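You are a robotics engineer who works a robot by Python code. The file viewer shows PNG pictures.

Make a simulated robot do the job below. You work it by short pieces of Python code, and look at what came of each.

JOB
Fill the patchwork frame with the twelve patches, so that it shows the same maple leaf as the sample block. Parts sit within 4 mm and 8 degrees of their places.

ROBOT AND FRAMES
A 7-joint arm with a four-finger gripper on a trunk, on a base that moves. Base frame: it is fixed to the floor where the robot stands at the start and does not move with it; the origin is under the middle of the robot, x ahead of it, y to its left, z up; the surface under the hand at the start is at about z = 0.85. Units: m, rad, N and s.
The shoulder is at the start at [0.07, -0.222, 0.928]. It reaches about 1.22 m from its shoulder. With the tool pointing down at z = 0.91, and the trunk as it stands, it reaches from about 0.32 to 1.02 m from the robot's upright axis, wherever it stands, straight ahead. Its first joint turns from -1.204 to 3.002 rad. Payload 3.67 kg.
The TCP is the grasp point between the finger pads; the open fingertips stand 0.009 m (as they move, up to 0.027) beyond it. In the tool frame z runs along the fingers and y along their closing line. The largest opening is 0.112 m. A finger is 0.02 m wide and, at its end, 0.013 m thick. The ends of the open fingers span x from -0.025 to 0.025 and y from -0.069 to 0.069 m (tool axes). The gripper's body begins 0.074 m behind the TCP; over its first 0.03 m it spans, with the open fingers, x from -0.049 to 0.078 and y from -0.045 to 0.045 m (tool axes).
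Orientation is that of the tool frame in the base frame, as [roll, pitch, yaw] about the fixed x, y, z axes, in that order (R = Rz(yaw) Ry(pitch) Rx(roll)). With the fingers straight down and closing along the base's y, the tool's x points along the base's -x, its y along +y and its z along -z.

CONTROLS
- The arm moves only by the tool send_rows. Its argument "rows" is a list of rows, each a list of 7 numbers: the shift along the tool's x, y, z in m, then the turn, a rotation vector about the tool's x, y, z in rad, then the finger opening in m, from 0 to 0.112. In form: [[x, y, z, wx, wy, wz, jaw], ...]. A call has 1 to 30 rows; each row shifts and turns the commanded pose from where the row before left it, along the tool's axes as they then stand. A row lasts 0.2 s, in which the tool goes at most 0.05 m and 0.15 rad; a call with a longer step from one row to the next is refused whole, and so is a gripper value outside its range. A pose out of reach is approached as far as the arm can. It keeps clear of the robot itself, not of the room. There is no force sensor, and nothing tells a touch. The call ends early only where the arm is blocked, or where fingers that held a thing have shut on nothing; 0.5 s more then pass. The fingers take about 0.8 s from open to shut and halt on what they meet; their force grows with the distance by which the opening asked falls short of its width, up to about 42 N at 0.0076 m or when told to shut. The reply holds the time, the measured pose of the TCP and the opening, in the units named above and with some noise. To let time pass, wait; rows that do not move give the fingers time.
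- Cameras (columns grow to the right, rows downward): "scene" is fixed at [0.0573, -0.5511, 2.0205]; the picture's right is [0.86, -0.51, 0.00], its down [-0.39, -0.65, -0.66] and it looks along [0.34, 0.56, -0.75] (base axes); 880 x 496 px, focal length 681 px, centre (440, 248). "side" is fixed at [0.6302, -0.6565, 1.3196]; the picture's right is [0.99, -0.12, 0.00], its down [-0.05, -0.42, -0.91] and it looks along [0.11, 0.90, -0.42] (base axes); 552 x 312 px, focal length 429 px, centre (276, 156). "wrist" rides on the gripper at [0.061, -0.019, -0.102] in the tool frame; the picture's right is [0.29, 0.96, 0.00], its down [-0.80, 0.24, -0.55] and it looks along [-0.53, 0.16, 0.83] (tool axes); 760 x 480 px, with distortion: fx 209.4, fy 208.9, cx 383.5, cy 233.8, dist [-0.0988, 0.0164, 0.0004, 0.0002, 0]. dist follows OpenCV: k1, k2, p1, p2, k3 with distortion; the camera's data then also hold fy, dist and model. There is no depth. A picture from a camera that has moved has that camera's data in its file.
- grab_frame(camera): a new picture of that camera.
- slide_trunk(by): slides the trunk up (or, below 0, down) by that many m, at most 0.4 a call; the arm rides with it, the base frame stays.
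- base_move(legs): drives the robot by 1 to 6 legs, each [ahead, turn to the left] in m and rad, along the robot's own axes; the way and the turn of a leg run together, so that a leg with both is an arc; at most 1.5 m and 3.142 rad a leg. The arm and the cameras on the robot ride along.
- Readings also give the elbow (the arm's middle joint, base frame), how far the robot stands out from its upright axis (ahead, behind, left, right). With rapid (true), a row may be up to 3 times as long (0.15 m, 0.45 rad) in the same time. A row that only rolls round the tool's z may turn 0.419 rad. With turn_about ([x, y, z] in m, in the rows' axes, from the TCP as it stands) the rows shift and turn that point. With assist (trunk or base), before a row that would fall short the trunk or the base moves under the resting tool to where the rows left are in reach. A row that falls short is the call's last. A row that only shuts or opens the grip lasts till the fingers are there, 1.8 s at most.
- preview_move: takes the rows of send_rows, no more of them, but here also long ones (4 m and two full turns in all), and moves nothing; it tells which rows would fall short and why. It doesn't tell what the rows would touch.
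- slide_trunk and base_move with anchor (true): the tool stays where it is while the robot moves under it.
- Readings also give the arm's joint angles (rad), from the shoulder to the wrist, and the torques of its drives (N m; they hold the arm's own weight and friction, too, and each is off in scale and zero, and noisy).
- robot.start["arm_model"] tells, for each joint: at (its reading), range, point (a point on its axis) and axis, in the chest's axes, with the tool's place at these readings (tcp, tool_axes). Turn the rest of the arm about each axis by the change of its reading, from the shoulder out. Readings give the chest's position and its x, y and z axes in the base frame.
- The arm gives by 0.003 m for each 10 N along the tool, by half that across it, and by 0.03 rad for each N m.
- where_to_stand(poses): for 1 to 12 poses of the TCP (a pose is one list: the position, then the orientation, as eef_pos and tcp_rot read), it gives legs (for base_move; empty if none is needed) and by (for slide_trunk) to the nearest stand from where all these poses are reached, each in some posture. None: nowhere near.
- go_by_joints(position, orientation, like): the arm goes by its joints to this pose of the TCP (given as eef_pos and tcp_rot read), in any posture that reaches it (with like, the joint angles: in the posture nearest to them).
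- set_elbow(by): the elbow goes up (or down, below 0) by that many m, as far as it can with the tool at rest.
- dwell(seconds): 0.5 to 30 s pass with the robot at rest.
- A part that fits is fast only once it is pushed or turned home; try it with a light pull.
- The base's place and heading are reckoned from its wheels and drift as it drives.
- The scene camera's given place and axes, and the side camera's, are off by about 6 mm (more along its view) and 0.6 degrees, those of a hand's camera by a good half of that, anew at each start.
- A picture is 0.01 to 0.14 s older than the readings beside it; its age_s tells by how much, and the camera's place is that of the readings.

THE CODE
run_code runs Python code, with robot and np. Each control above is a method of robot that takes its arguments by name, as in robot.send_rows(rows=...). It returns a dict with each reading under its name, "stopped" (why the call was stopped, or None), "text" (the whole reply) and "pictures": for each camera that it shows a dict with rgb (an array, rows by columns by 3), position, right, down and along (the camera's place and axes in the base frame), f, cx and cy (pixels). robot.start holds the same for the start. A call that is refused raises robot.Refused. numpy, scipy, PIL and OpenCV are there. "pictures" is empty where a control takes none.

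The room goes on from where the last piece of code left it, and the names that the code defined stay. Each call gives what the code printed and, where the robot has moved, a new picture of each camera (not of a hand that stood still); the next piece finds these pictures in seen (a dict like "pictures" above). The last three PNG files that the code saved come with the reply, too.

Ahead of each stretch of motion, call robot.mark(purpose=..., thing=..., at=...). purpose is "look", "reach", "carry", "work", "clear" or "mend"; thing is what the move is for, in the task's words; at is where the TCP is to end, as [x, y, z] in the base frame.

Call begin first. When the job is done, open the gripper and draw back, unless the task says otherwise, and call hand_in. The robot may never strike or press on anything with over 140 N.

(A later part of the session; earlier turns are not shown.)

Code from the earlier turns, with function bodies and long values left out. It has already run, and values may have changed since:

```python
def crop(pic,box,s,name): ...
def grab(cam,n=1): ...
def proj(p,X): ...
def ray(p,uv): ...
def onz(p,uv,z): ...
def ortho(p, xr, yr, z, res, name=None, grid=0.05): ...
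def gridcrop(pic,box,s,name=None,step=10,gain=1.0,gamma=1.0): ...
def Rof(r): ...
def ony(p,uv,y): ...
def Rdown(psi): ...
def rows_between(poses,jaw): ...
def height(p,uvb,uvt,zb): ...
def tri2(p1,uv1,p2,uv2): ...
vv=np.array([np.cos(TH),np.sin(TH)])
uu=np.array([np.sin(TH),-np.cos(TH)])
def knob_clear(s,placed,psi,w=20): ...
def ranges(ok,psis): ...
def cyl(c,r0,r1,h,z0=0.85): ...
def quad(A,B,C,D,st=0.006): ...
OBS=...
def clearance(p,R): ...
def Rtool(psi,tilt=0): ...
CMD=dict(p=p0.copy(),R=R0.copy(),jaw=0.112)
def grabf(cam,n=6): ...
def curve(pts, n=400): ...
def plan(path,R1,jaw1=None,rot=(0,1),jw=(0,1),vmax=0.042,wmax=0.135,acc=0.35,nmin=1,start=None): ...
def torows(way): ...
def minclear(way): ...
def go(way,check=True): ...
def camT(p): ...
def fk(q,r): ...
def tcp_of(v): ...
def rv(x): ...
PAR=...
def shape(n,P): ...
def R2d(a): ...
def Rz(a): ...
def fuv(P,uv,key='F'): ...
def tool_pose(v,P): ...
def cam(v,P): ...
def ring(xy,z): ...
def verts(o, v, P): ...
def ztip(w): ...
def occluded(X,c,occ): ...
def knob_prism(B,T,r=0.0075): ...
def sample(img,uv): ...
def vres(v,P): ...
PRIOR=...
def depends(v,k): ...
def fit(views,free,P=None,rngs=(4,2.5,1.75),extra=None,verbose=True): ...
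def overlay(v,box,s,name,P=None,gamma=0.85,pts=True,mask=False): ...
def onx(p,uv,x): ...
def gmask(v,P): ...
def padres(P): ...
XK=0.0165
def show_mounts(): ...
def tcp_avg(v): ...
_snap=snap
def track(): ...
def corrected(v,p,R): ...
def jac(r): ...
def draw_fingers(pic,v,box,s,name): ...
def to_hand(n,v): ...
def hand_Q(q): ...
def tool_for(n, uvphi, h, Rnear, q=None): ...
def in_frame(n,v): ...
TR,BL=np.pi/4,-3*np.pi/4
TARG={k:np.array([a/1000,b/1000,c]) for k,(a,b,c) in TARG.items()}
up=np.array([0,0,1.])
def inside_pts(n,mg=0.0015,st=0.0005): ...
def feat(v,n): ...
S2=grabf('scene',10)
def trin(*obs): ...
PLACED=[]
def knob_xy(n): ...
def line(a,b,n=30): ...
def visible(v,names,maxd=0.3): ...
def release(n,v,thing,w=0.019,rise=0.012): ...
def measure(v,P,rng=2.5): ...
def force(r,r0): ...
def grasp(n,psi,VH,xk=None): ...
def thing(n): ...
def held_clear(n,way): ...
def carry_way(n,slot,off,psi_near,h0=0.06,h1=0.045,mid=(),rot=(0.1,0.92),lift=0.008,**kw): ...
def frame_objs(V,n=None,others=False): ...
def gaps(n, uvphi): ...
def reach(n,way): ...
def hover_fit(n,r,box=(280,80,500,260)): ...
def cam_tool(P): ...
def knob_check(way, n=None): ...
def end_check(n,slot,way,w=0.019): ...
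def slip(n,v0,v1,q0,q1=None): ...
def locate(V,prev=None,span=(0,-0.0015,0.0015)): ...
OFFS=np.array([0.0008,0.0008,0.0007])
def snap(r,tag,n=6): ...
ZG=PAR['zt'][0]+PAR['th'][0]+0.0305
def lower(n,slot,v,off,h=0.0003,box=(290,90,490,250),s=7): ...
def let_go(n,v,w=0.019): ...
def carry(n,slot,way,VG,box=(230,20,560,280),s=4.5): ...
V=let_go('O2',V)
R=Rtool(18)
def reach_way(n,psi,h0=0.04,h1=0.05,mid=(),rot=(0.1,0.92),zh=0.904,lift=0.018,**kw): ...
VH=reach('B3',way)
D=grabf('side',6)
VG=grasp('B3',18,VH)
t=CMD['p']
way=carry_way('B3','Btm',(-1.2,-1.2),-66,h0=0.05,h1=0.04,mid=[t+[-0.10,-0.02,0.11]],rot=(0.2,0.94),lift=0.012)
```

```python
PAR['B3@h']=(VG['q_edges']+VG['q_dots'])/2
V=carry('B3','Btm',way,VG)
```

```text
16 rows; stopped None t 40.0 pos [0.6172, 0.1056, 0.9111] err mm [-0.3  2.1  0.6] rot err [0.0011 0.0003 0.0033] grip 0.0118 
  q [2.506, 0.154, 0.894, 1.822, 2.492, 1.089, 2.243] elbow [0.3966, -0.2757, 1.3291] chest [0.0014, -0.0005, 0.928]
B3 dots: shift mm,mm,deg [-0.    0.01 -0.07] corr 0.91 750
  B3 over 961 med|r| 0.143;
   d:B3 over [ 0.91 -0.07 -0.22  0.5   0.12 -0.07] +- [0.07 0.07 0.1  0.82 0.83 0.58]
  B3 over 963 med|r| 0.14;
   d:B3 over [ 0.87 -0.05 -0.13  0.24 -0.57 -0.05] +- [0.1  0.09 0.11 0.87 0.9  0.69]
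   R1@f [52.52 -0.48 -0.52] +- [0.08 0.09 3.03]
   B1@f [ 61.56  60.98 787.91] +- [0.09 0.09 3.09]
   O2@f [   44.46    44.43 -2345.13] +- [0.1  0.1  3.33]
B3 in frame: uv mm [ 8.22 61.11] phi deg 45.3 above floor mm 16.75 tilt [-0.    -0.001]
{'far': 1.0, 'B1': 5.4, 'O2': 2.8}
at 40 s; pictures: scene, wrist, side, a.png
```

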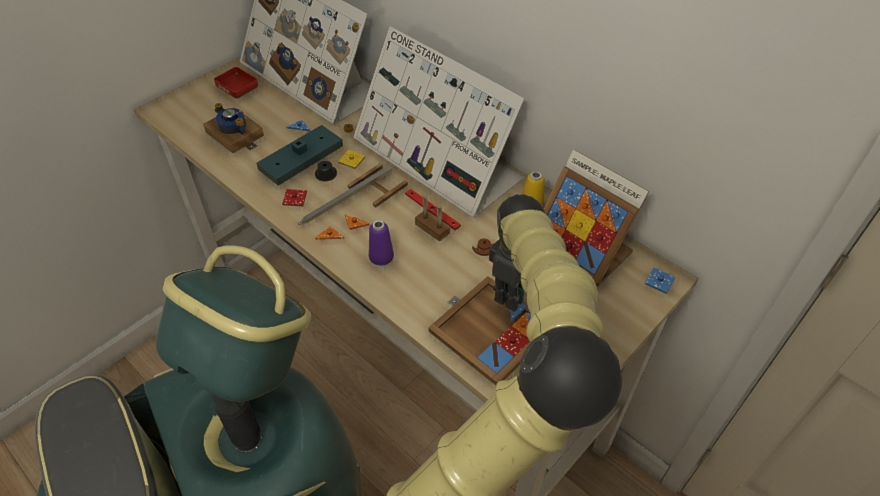

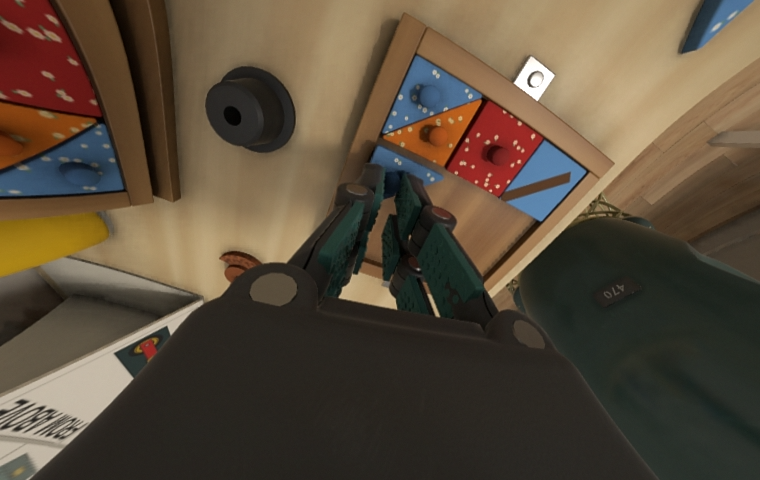

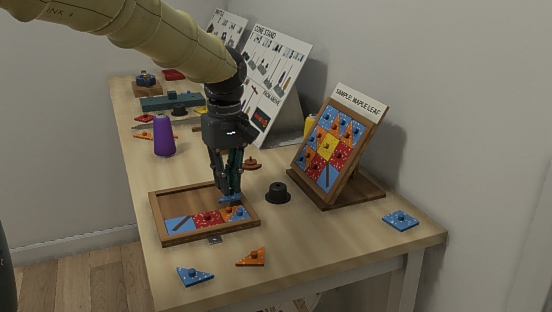

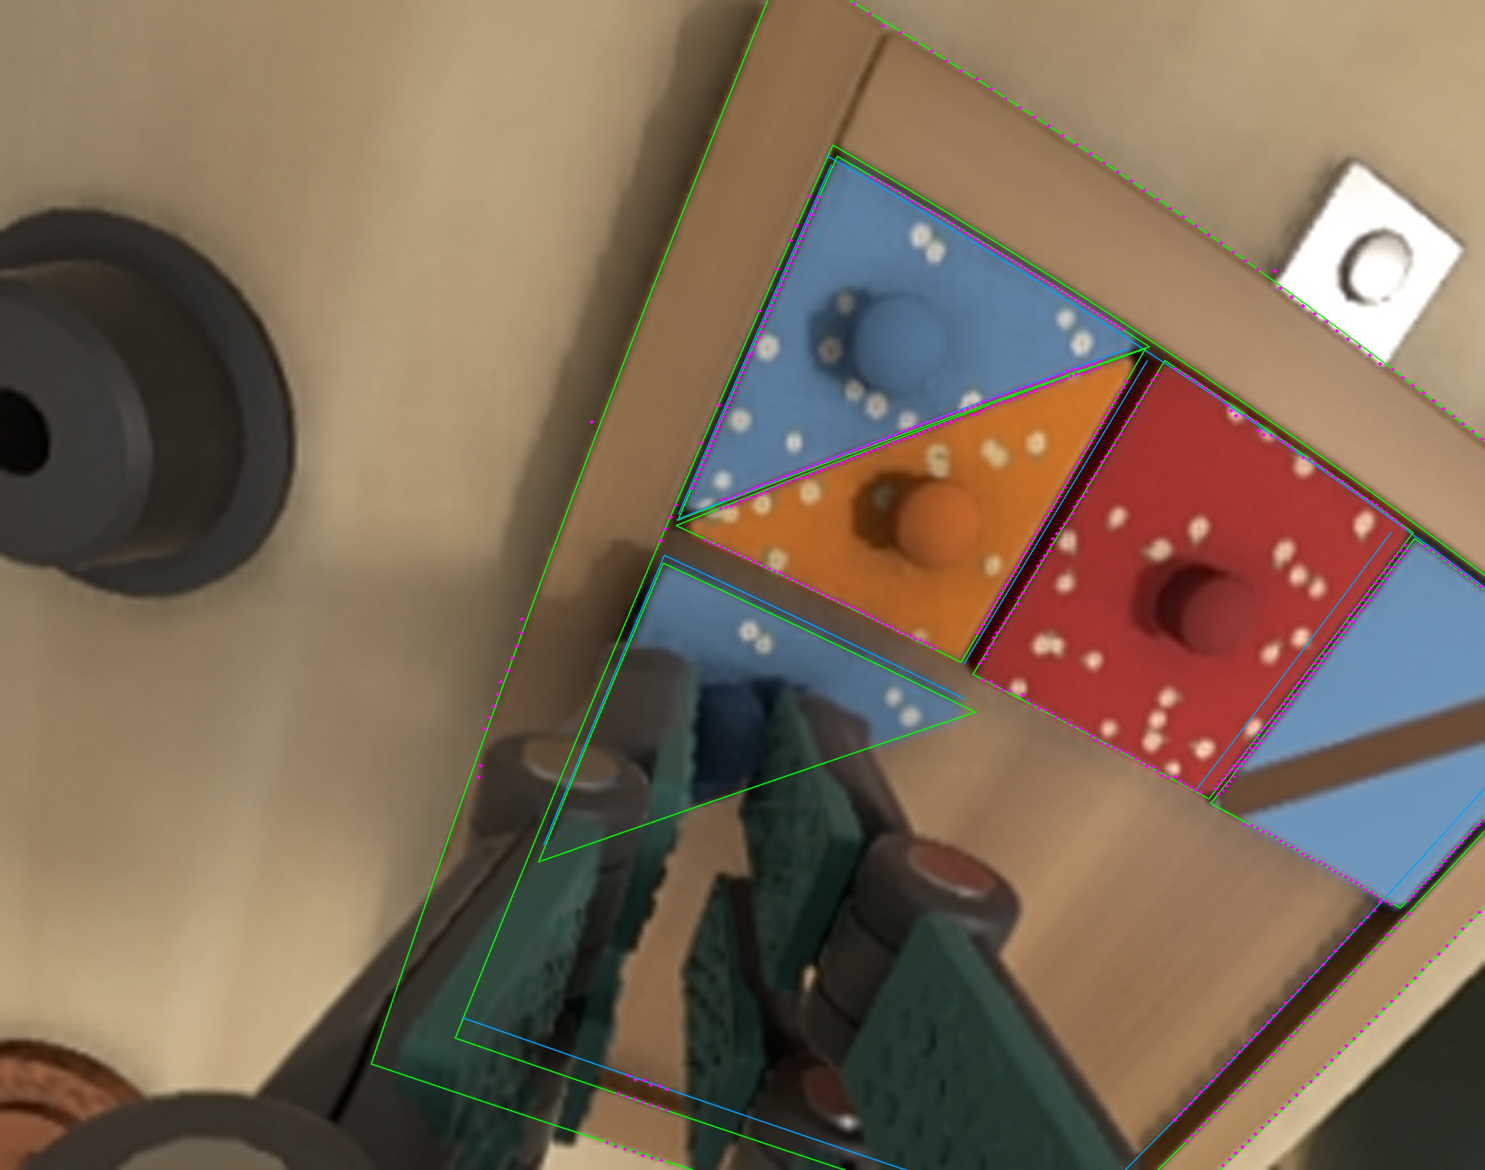

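```python
TARG['Btm']=np.array([0.0098,0.0610,TR])
V=lower('B3','Btm',V,(-1.2,-0.8))
```

```text
gaps on entry {'far': 2.0, 'R1': 5.1, 'B1': 4.9, 'O2': 2.4} at end {'far': 1.2, 'R1': 5.4, 'B1': 3.7, 'O2': 1.2}
4 rows; stopped None t 41.1 pos [0.62, 0.1045, 0.8931] err mm [ 2.1  2.5 -1. ] rot err [ 0.0036 -0.0005 -0.0005] grip 0.0118 
  q [2.494, 0.148, 0.88, 1.836, 2.48, 1.059, 2.257] elbow [0.3963, -0.271, 1.3288] chest [0.0016, -0.0004, 0.928]
force on tool est [ 0.8  0.1 -1.7]
B3 dots: shift mm,mm,deg [-0.    0.01 -0.  ] corr 1.0 750
  B3 set 1074 med|r| 0.146;
   d:B3 set [-0.19 -0.72  0.31 -0.01  0.2   1.13] +- [0.06 0.06 0.09 0.76 0.79 0.51]
B3 in frame: uv mm [10.03 60.38] phi deg 44.84 above floor mm 0.19 tilt [-0.    -0.001]
{'far': 1.7, 'R1': 4.7, 'B1': 3.5, 'O2': 0.9}
at 41 s; pictures: scene, wrist, side, a.png
```

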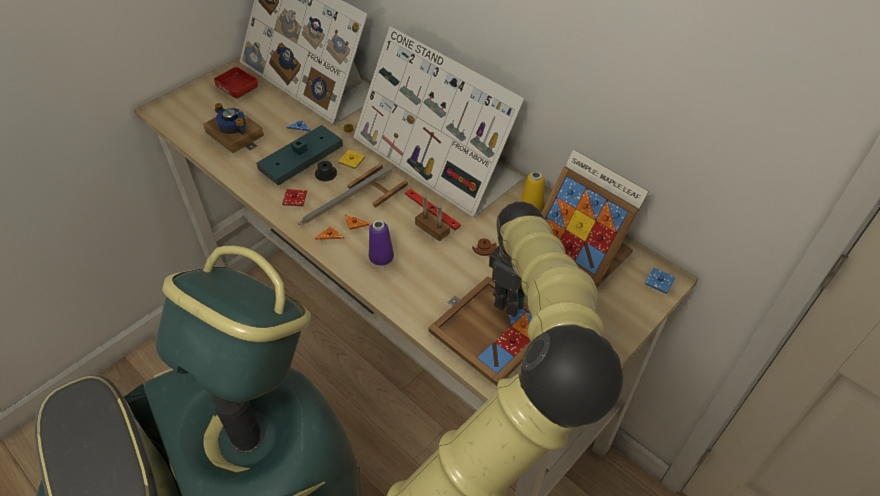

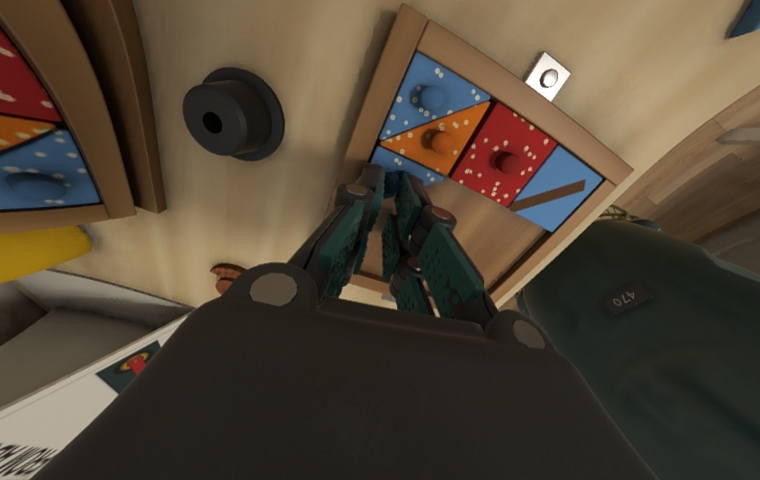

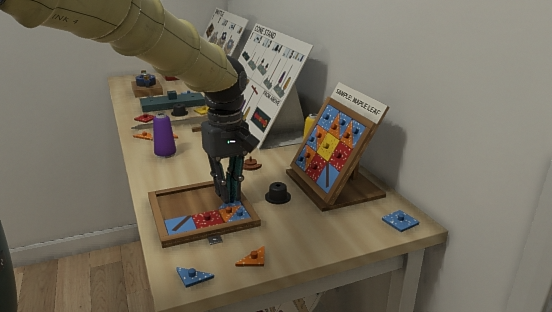

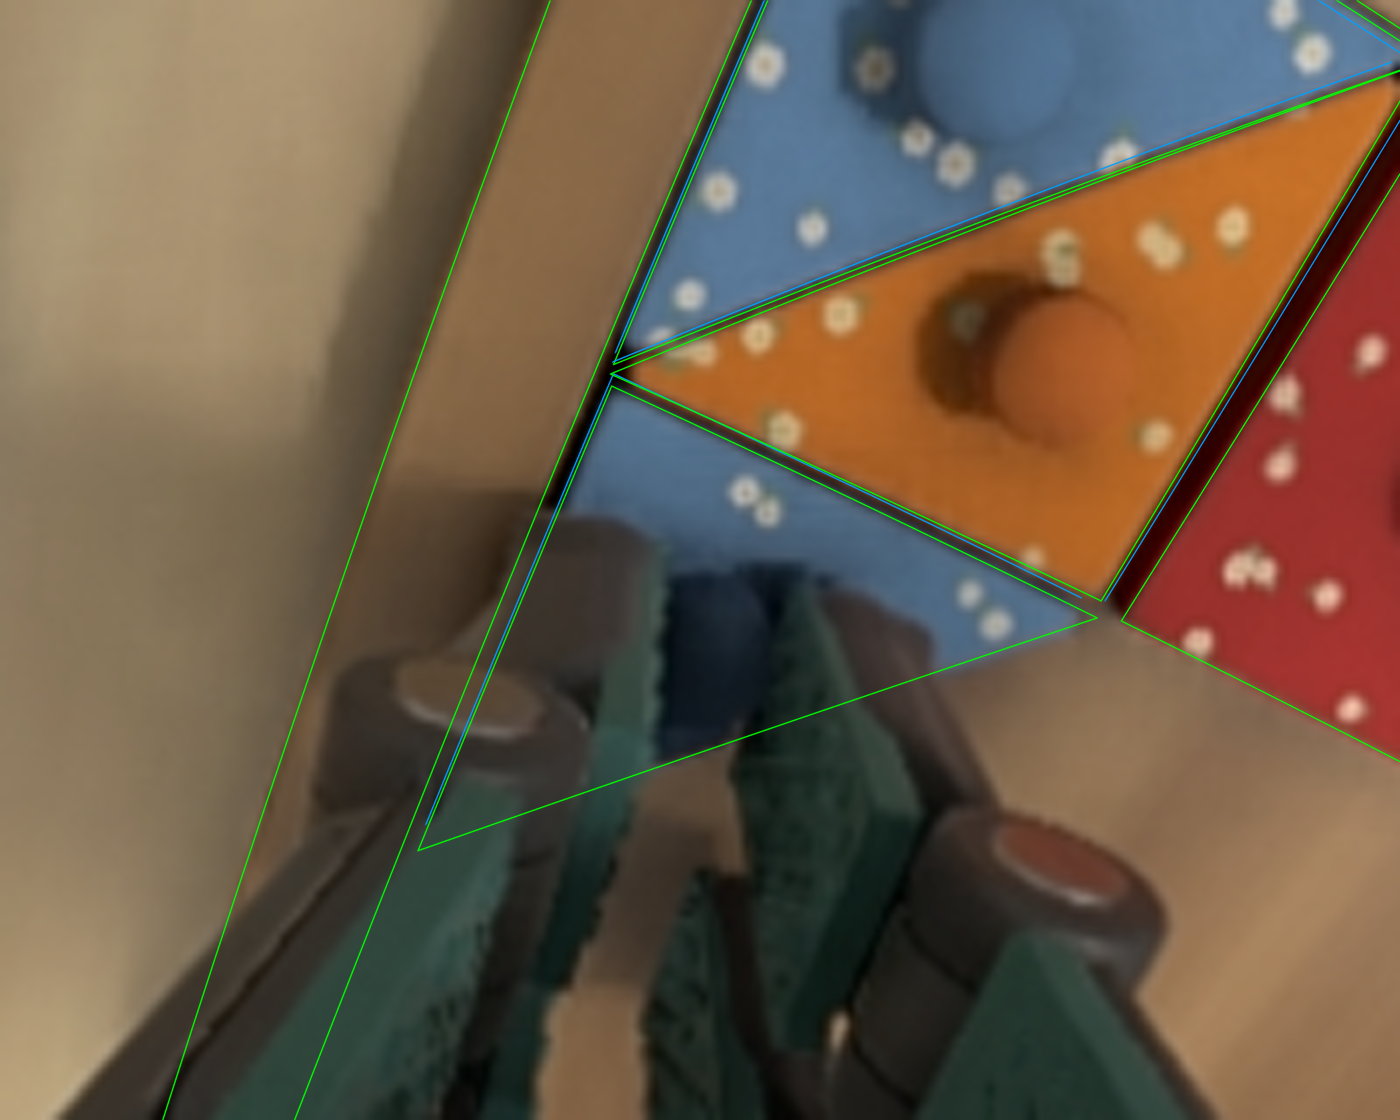

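```python
V=let_go('B3',V)
cs=cam(S2,PAR); wb=onz(cs,np.array([[612,447],[662,479]]),0.0); print(wb,wb[:,:2]@vv)
gridcrop(S2,(580,400,700,496),8,'a.png')
aw=min((wb[:,:2]@vv).min(),0.99); P2=lambda a,b,z:(*(a*vv-b*uu),z)
OBS['wall']=quad(P2(aw,-0.5,0.85),P2(aw,-0.1,0.85),P2(aw,-0.1,1.25),P2(aw,-0.5,1.25),0.008)
t=np.array([0.943,0.015,0.903])
way=reach_way('BS',-62,h0=0.03,h1=0.03,mid=[np.array([0.72,-0.02,0.97]),t+[-0.03,-0.05,0.05]],vmax=0.04)
print(np.array([[*w[0],clearance(w[0],w[1])[0]] for w in way]).round(3)); print(robot.preview_move(rows=torows(way+[(way[-1][0]-0.02*up,way[-1][1],0.026)]))['text'])
```

```text
B3 in frame: uv mm [10.03 60.38] phi deg 44.84 above floor mm 0.19 tilt [-0.    -0.001]
1 rows; stopped None t 41.9 pos [0.6174, 0.1039, 0.8963] err mm [-0.5  1.9  1.7] rot err [ 0.0036 -0.0005 -0.0005] grip 0.019 
  q [2.496, 0.148, 0.88, 1.836, 2.482, 1.061, 2.257] elbow [0.3963, -0.271, 1.3288] chest [0.0014, -0.0004, 0.928]
force on tool est [-0.3 -0.1  1. ]
  B3 off 1090 med|r| 0.139;
   d:B3 off [ 0.17 -0.59 -0.28  0.32 -0.54  0.53] +- [0.06 0.05 0.08 0.74 0.77 0.5 ]
B3 in frame: uv mm [ 9.81 60.13] phi deg 44.82 above floor mm 0.9 tilt [ 0.    -0.002]
B3 dots: shift mm,mm,deg [ 0.41 -0.45 -0.02] corr 0.97 698
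B3 in frame: uv mm [10.16 60.62] phi deg 44.8 above floor mm -0.0 tilt [ 0.    -0.002]
{'far': 1.4, 'R1': 4.9, 'B1': 3.3, 'O2': 0.7}
[[ 1.01065 -0.02467  0.     ]
 [ 1.07349 -0.18181  0.     ]] [0.96832 0.98747]
13 rows, clearance (np.float64(0.0), 'wall') top z 0.951 at grasp (np.float64(0.0), 'wall')
knobs: fingers 1.7 B3@f held 9000 None
[[ 0.618  0.102  0.905  0.05 ]
 [ 0.622  0.097  0.922  0.052]
 [ 0.643  0.079  0.934  0.045]
 [ 0.675  0.057  0.943  0.036]
 [ 0.709  0.038  0.948  0.042]
 [ 0.746  0.022  0.951  0.063]
 [ 0.784  0.009  0.951  0.051]
 [ 0.823  0.001  0.95   0.031]
 [ 0.862 -0.004  0.945  0.034]
 [ 0.901 -0.002  0.937  0.029]
 [ 0.928  0.005  0.926  0.012]
 [ 0.94   0.012  0.913  0.   ]
 [ 0.942  0.014  0.903  0.   ]]
every row is in reach
at 42 s; pictures: scene, wrist, side, a.png
```

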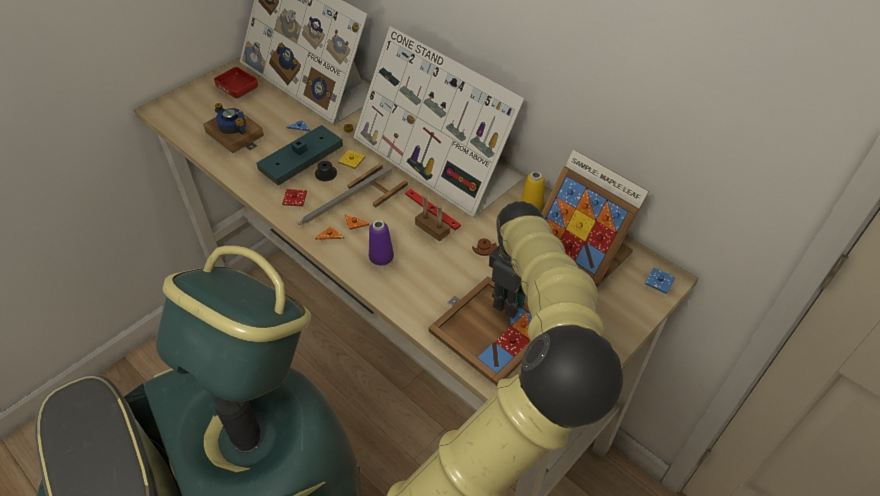

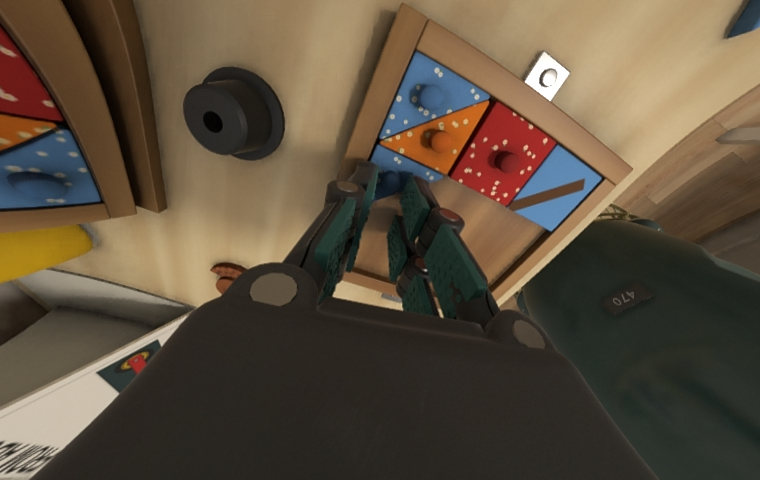

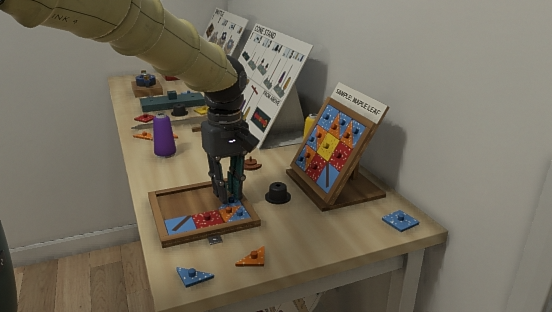

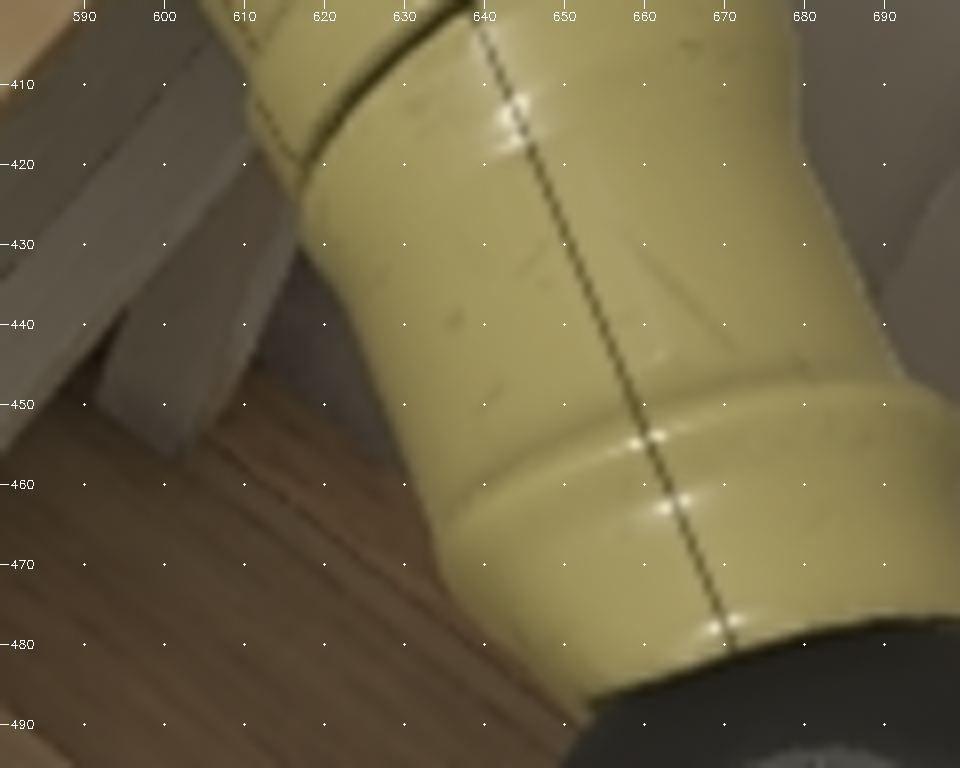

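```python
S3=grabf('scene',10)
gridcrop(S3,(590,410,700,496),10,'a.png',gamma=0.7)
TH=PAR['F'][2]; vv=np.array([np.cos(TH),np.sin(TH)]); uu=np.array([np.sin(TH),-np.cos(TH)])
tc=onz(cs,np.array([[134,111],[548,447],[698,280]]),PAR['zt'][0]); print('table corners a',tc[:,:2]@vv)
wb=onz(cs,np.array([[612,445.5],[628,458],[660,482]]),0.0); print('skirting a',wb[:,:2]@vv,'BS a',PAR['BS'][:2]@vv)
OBS['wall']=quad(P2(0.975,-0.5,0.85),P2(0.975,-0.1,0.85),P2(0.975,-0.1,1.25),P2(0.975,-0.5,1.25),0.006)
for p in list(range(-170,-50,10))+list(range(100,200,10)):
    c=clearance(np.array([*PAR['BS'][:2],ZG])-Rtool(p)[:,0]*XK,Rtool(p)); print(p,round(c[0]*1000),c[1],end=' | ')
```

```text
table corners a [0.43837 0.44153 0.97596]
skirting a [0.97067 0.9703  0.97228] BS a 0.9152796603397387
-170 0 wall | -160 0 wall | -150 0 wall | -140 0 wall | -130 0 wall | -120 0 wall | -110 0 wall | -100 0 wall | -90 1 wall | -80 9 wall | -70 13 wall | -60 1 wall | 100 12 wall | 110 10 wall | 120 1 wall | 130 0 wall | 140 0 wall | 150 0 wall | 160 0 wall | 170 0 wall | 180 0 wall | 190 0 wall |
at 42 s; pictures: a.png
```

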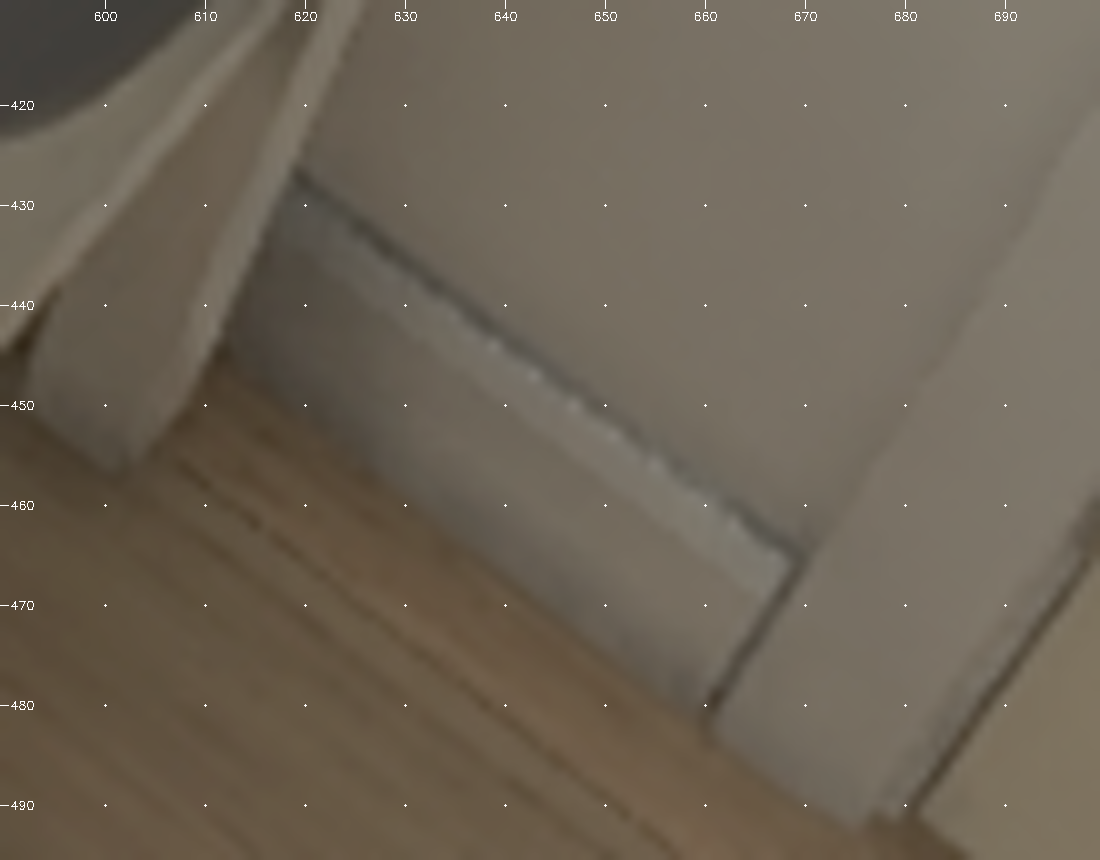

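```python
OBS['wall']=quad(P2(0.977,-0.5,0.85),P2(0.977,-0.1,0.85),P2(0.977,-0.1,1.25),P2(0.977,-0.5,1.25),0.006)
way=reach_way('BS',-74,h0=0.03,h1=0.03,mid=[np.array([0.72,-0.02,0.97]),t+[-0.04,-0.04,0.045]],vmax=0.038)
print(np.array([[*w[0],clearance(w[0],w[1])[0]] for w in way]).round(3)[-7:])
assert minclear(way)[0]>14
VH=reach('BS',way)
```

```text
14 rows, clearance (np.float64(17.5), 'wall') top z 0.95 at grasp (np.float64(0.017537805767023483), 'wall')
knobs: fingers 1.7 B3@f held 9000 None
[[0.8   0.008 0.949 0.036]
 [0.836 0.002 0.947 0.03 ]
 [0.872 0.    0.942 0.036]
 [0.907 0.003 0.934 0.024]
 [0.931 0.009 0.924 0.025]
 [0.943 0.014 0.912 0.02 ]
 [0.945 0.015 0.903 0.018]]
14 rows; stopped None t 45.2 pos [0.9469, 0.0178, 0.9043] err mm [1.8 2.4 1. ] rot err [-0.0012 -0.003   0.0045] grip 0.0267 
  q [2.108, 0.051, 0.796, 0.918, 2.445, 1.415, 1.859] elbow [0.5295, -0.2192, 1.1704] chest [0.0016, -0.0004, 0.928]
  BS hover 101 med|r| 0.137;
   BS [950.23  -0.35 455.69] +- [0.42 0.42 5.78]
   d:BS hover [-0.    0.   -0.7   0.09 -0.01  0.  ] +- [0.4  0.4  0.27 1.2  1.2  1.2 ]
at 45 s; pictures: scene, wrist, side, a.png
```

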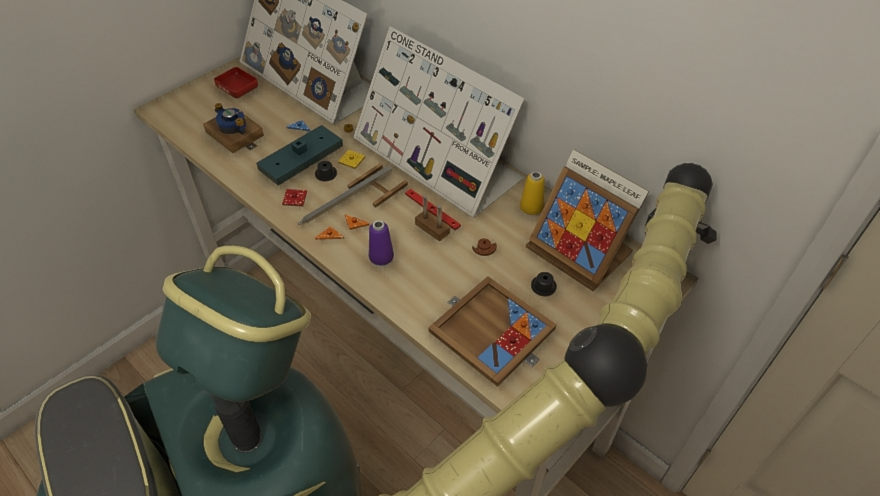

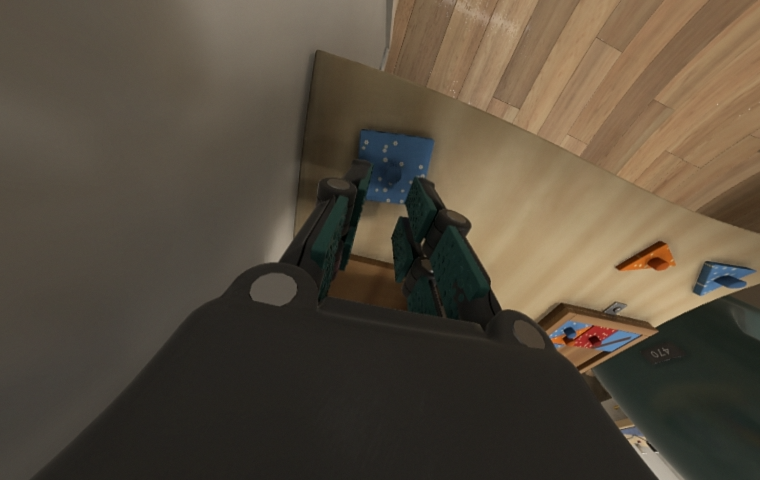

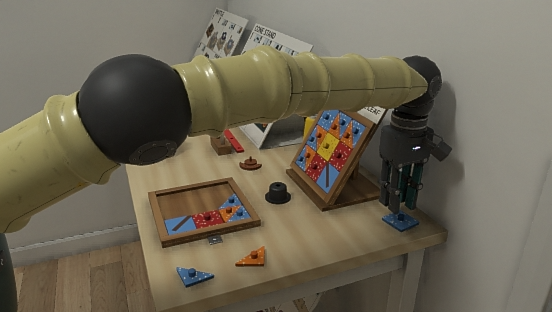

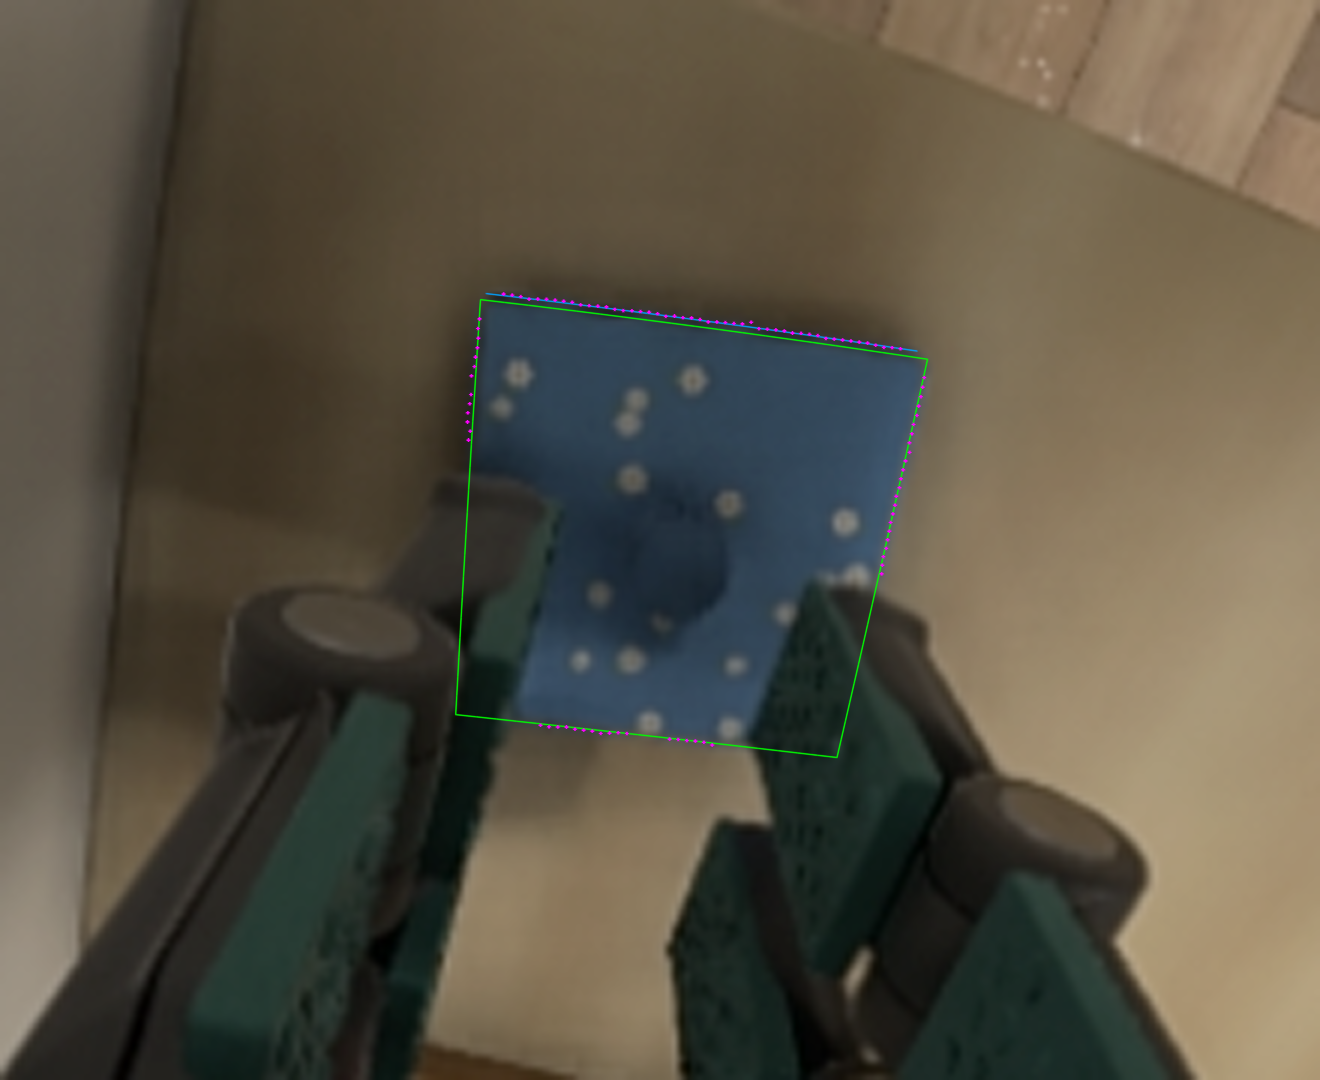

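```python
PRIOR['d:BS hover']=(np.zeros(6),np.r_[0.0004,0.0004,0.00015,[0.0012]*3]); PRIOR['d:BS grip']=PRIOR['d:BS hover']
fit([VH],['BS','d:BS hover'],rngs=(1.75,))
VG=grasp('BS',-74,VH)
t=CMD['p']
way=carry_way('BS','BS',(1.2,-1.2),6,h0=0.04,h1=0.05,mid=[t+[-0.06,-0.06,0.07],np.array([0.68,-0.02,0.98])],rot=(0.25,0.95),lift=0.010)
end_check('BS','BS',way); print(np.array([[*w[0],clearance(w[0],w[1])[0]] for w in way]).round(3)); print(robot.preview_move(rows=torows(way))['text'])
```

```text
BS hover 101 med|r| 0.229;
   BS [950.06  -0.29 459.22] +- [0.43 0.42 6.33]
   d:BS hover [ 0.   -0.   -0.13  0.12 -0.03 -0.  ] +- [0.4  0.4  0.14 1.2  1.2  1.2 ]
move [ -1.2  -1.7 -19. ]
4 rows; stopped None t 47.0 pos [0.9449, 0.0148, 0.885] err mm [1.  1.1 0.7] rot err [ 0.0024 -0.0037 -0.0016] grip 0.0119 
  q [2.098, 0.059, 0.791, 0.946, 2.438, 1.384, 1.876] elbow [0.5349, -0.2281, 1.1669] chest [0.0015, -0.0004, 0.928]
force on tool est [ 0.3 -0.3  0.5]
expected [  16.39    0.1    30.03 1755.81   -1.85    0.68]
  BS grip 105 med|r| 0.133;
   BS@h [  16.94    0.19   29.94 1747.23   -1.97    1.04] +- [0.09 0.09 0.15 5.07 2.31 2.3 ]
   d:BS grip [-0.    0.   -0.08  0.16  0.01 -0.  ] +- [0.4  0.4  0.14 1.19 1.2  1.2 ]
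BS dots: shift mm,mm,deg [-0.13 -0.11  0.26] corr 0.97 2630
18 rows; psi 5.5 clear (np.float64(18.9), 'wall') held (np.float64(35.3), 'wall') top z 0.959
knobs: fingers 33.6 B3@f held 27.2 B3@f
[[ 0.944  0.014  0.893  0.019]
 [ 0.939  0.01   0.91   0.024]
 [ 0.919  0.002  0.926  0.028]
 [ 0.886 -0.005  0.939  0.033]
 [ 0.851 -0.005  0.947  0.039]
 [ 0.815 -0.001  0.952  0.037]
 [ 0.786  0.005  0.956  0.055]
 [ 0.76   0.013  0.958  0.071]
 [ 0.737  0.022  0.959  0.06 ]
 [ 0.715  0.033  0.959  0.053]
 [ 0.694  0.044  0.958  0.053]
 [ 0.674  0.057  0.957  0.05 ]
 [ 0.653  0.071  0.954  0.047]
 [ 0.631  0.089  0.95   0.054]
 [ 0.608  0.111  0.941  0.073]
 [ 0.592  0.13   0.93   0.084]
 [ 0.584  0.14   0.918  0.087]
 [ 0.583  0.142  0.909  0.086]]
every row is in reach
at 47 s; pictures: scene, wrist, side, a.png
```

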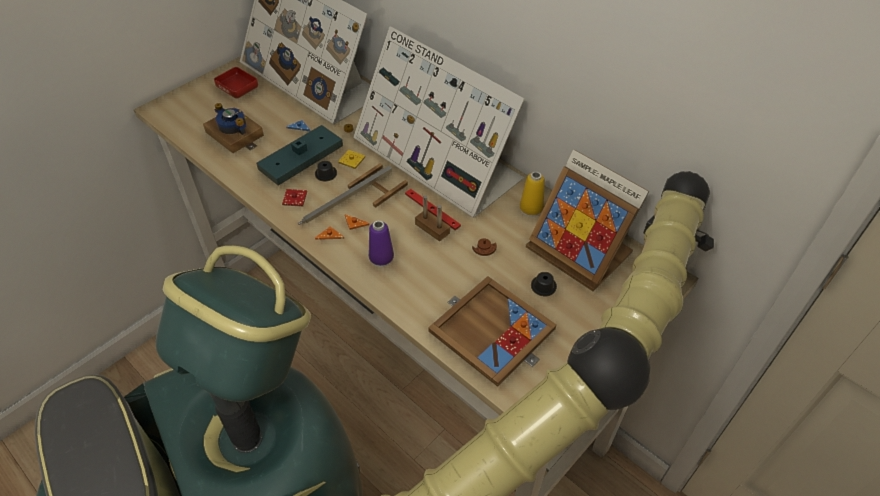

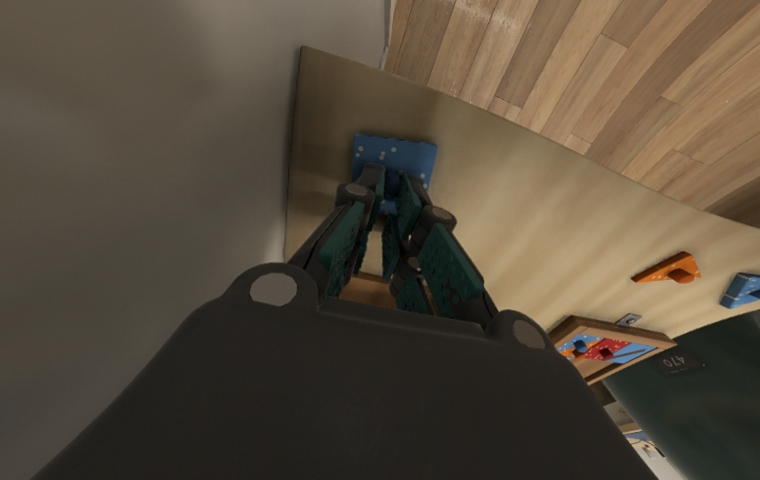

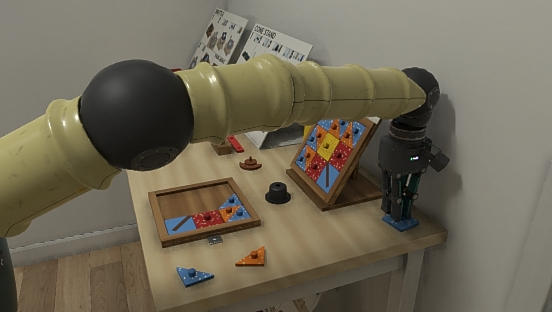

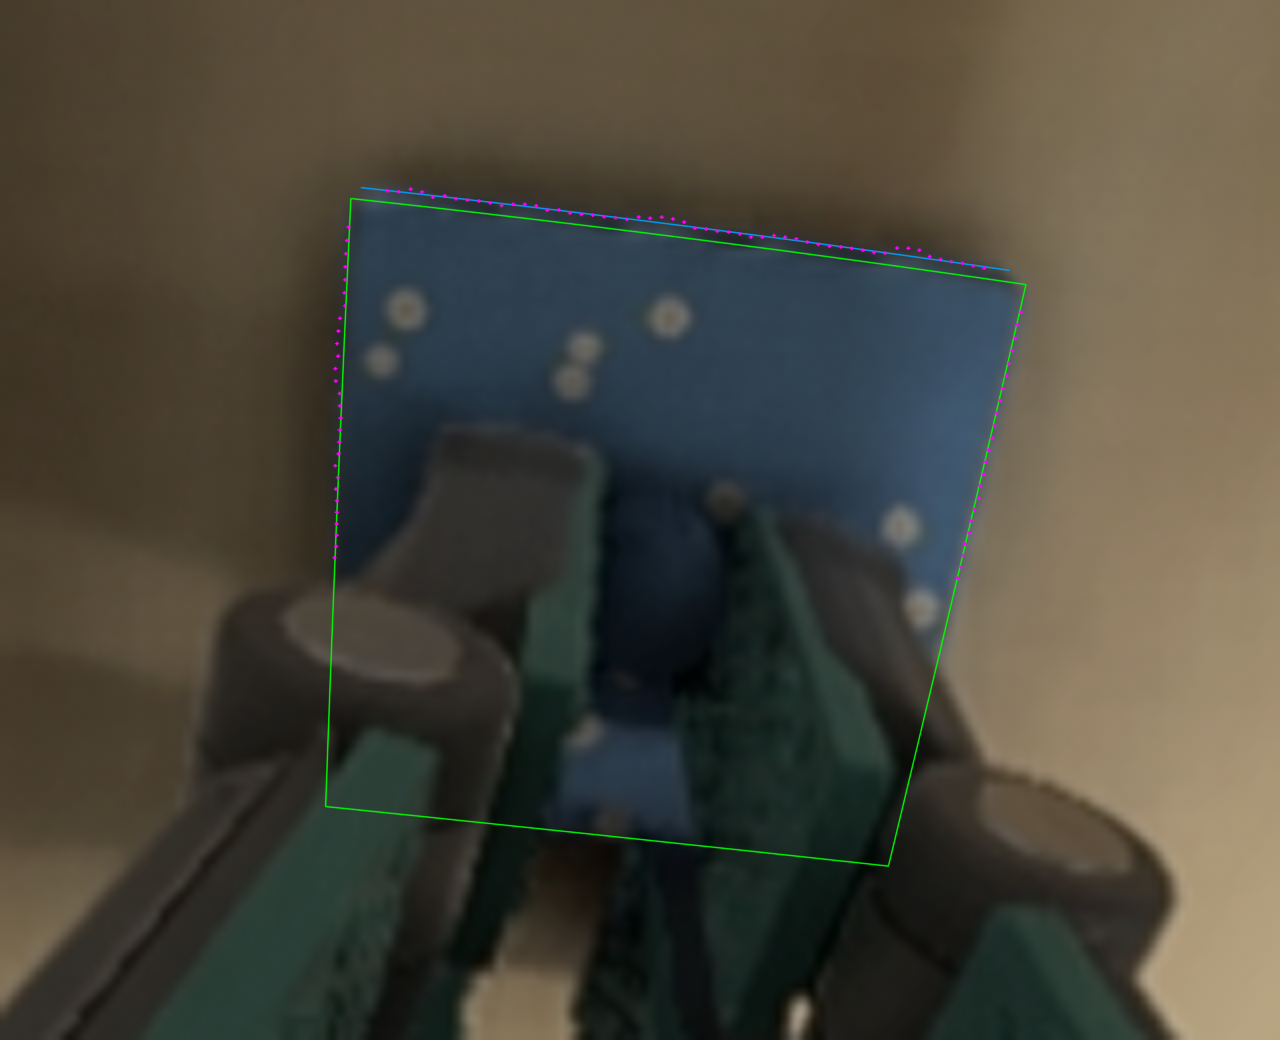

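```python
PAR['BS@h']=(VG['q_edges']+VG['q_dots'])/2
V=carry('BS','BS',way,VG)
```

```text
18 rows; stopped None t 51.1 pos [0.5828, 0.143, 0.9099] err mm [0.2 0.7 0.9] rot err [ 0.0019 -0.0029  0.0031] grip 0.0119 
  q [2.339, 0.211, 1.147, 1.852, 2.272, 1.215, 1.244] elbow [0.4509, -0.2986, 1.2763] chest [0.0003, -0.0005, 0.9286]
BS dots: shift mm,mm,deg [0.04 0.03 0.1 ] corr 0.97 2674
  BS over 806 med|r| 0.151;
   d:BS over [ 0.32 -0.27 -0.44  0.28  0.75  0.73] +- [0.08 0.09 0.11 0.87 0.82 0.61]
  BS over 805 med|r| 0.132;
   d:BS over [ 0.28 -0.25 -0.41  0.12  0.32  0.97] +- [0.09 0.1  0.12 0.93 0.86 0.72]
   R1@f [52.57 -0.42 -1.73] +- [0.11 0.11 3.82]
   B1@f [ 61.77  61.04 788.04] +- [0.12 0.11 3.63]
   O2@f [   44.5     44.39 -2346.15] +- [0.11 0.11 3.42]
   B3@f [ 10.11  60.47 779.39] +- [0.11 0.09 3.19]
BS in frame: uv mm [-51.89  51.26] phi deg 0.33 above floor mm 16.75 tilt [-0.004 -0.001]
{'left': 1.4, 'far': 2.0, 'B3': 5.5}
at 51 s; pictures: scene, wrist, side, a.png
```

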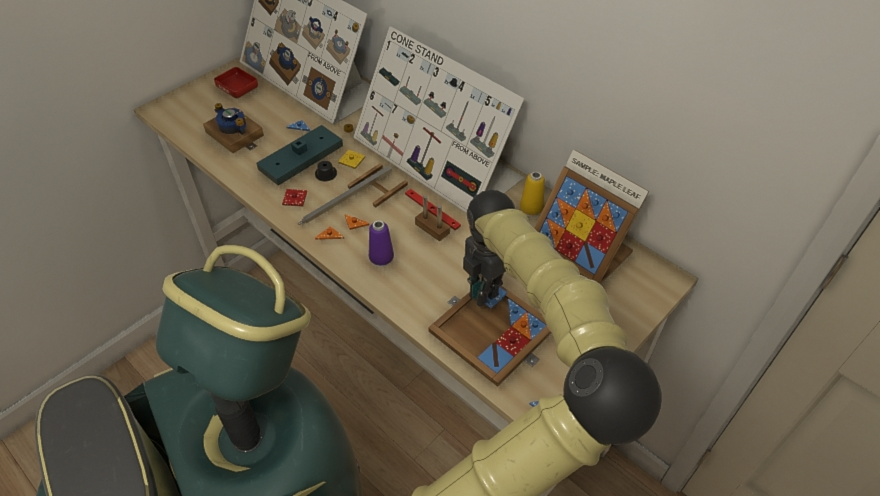

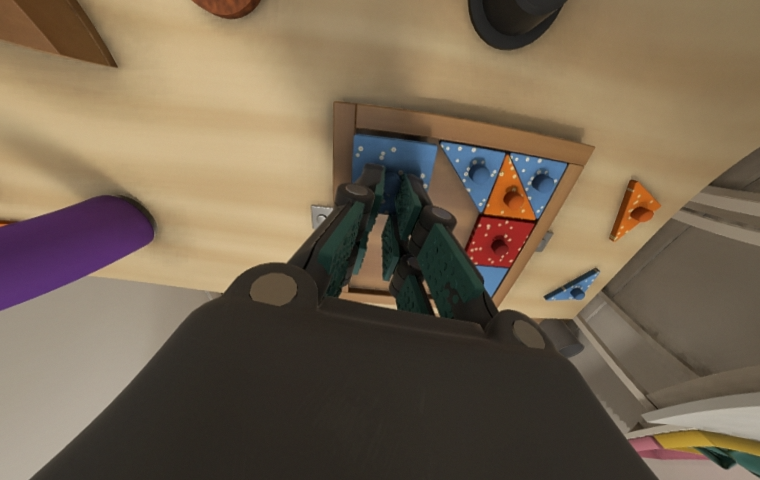

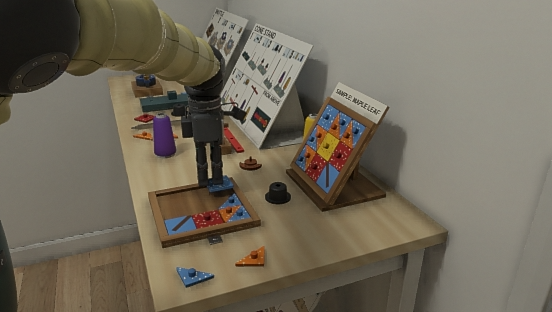

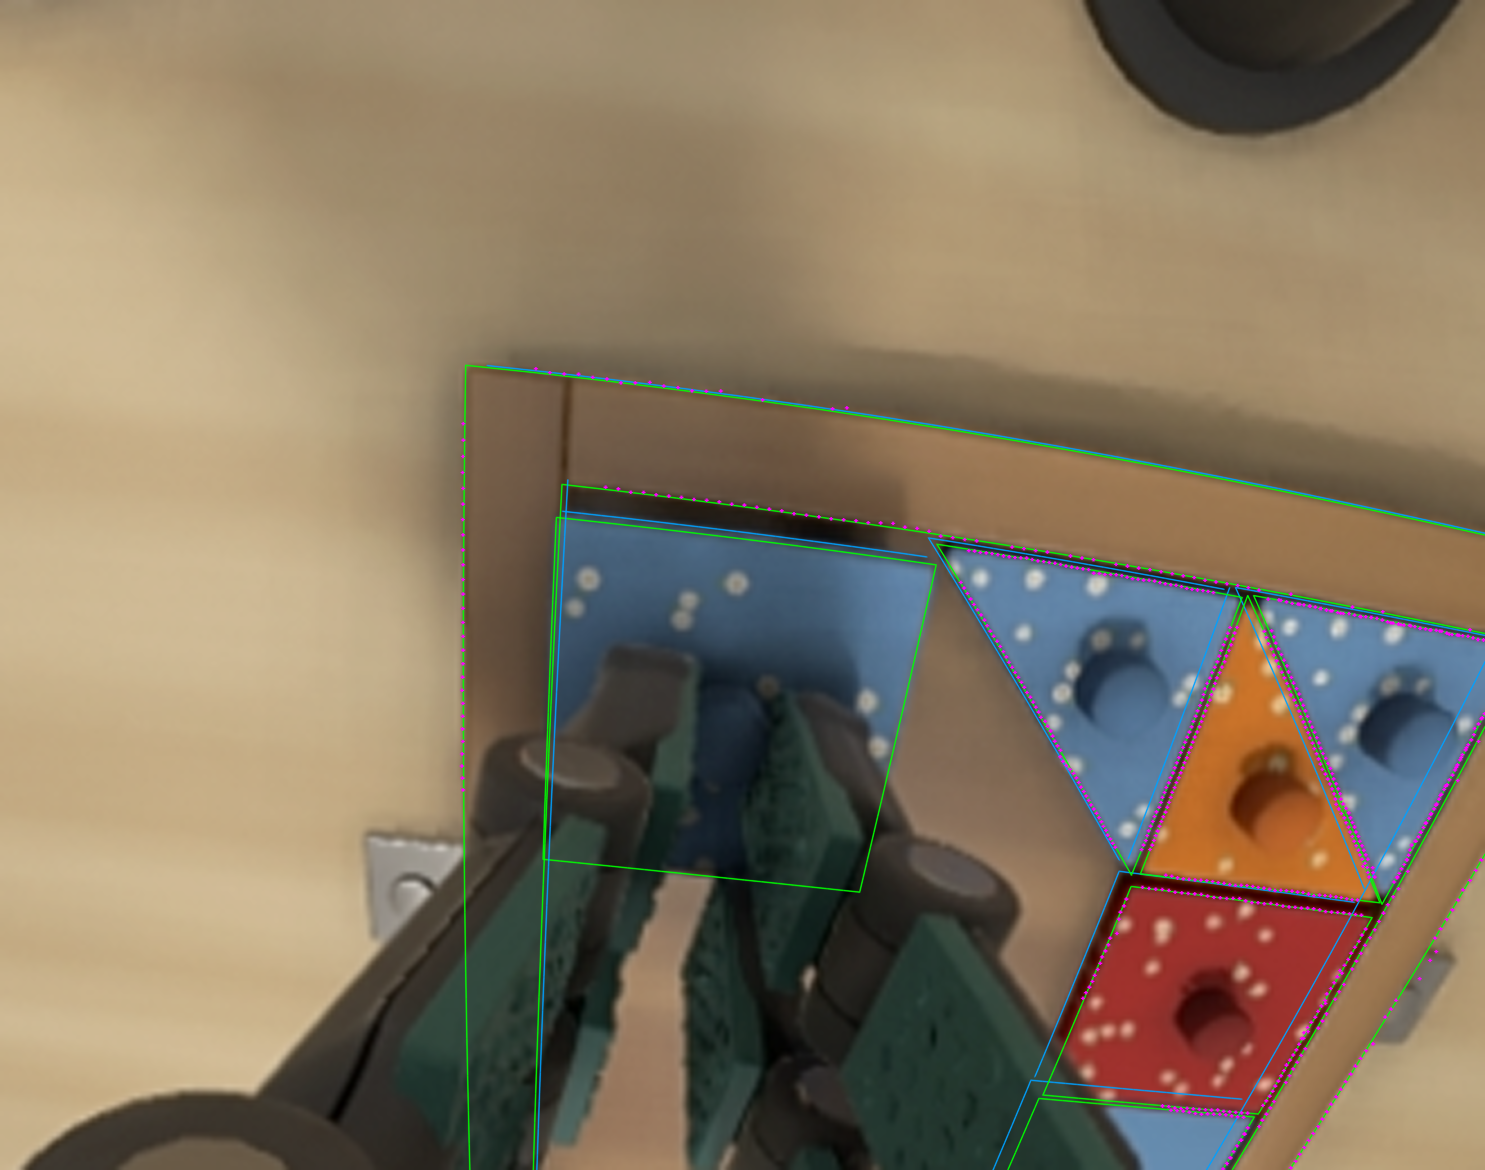

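```python
V=lower('BS','BS',V,(1.0,-1.0),h=0.0004)
```

```text
gaps on entry {'left': 1.8, 'far': 1.8, 'B3': 5.1} at end {'left': 0.8, 'far': 0.8}
4 rows; stopped None t 52.3 pos [0.5843, 0.1444, 0.8937] err mm [0.5 0.9 1. ] rot err [-0.0045 -0.0042 -0.0001] grip 0.0119 
  q [2.325, 0.199, 1.131, 1.857, 2.26, 1.197, 1.258] elbow [0.4588, -0.295, 1.2707] chest [0.0004, -0.0006, 0.9286]
force on tool est [ 0.3 -0.1 -0.7]
BS dots: shift mm,mm,deg [-0.02 -0.01 -0.03] corr 0.99 2674
  BS set 773 med|r| 0.117;
   d:BS set [ 0.13 -0.34 -0.33 -0.48 -0.12 -0.17] +- [0.07 0.07 0.12 0.9  0.93 0.62]
BS in frame: uv mm [-52.35  52.43] phi deg -0.29 above floor mm 0.31 tilt [-0.     0.006]
{'left': 1.0, 'far': 0.9, 'B3': 5.7}
at 52 s; pictures: scene, wrist, side, a.png
```

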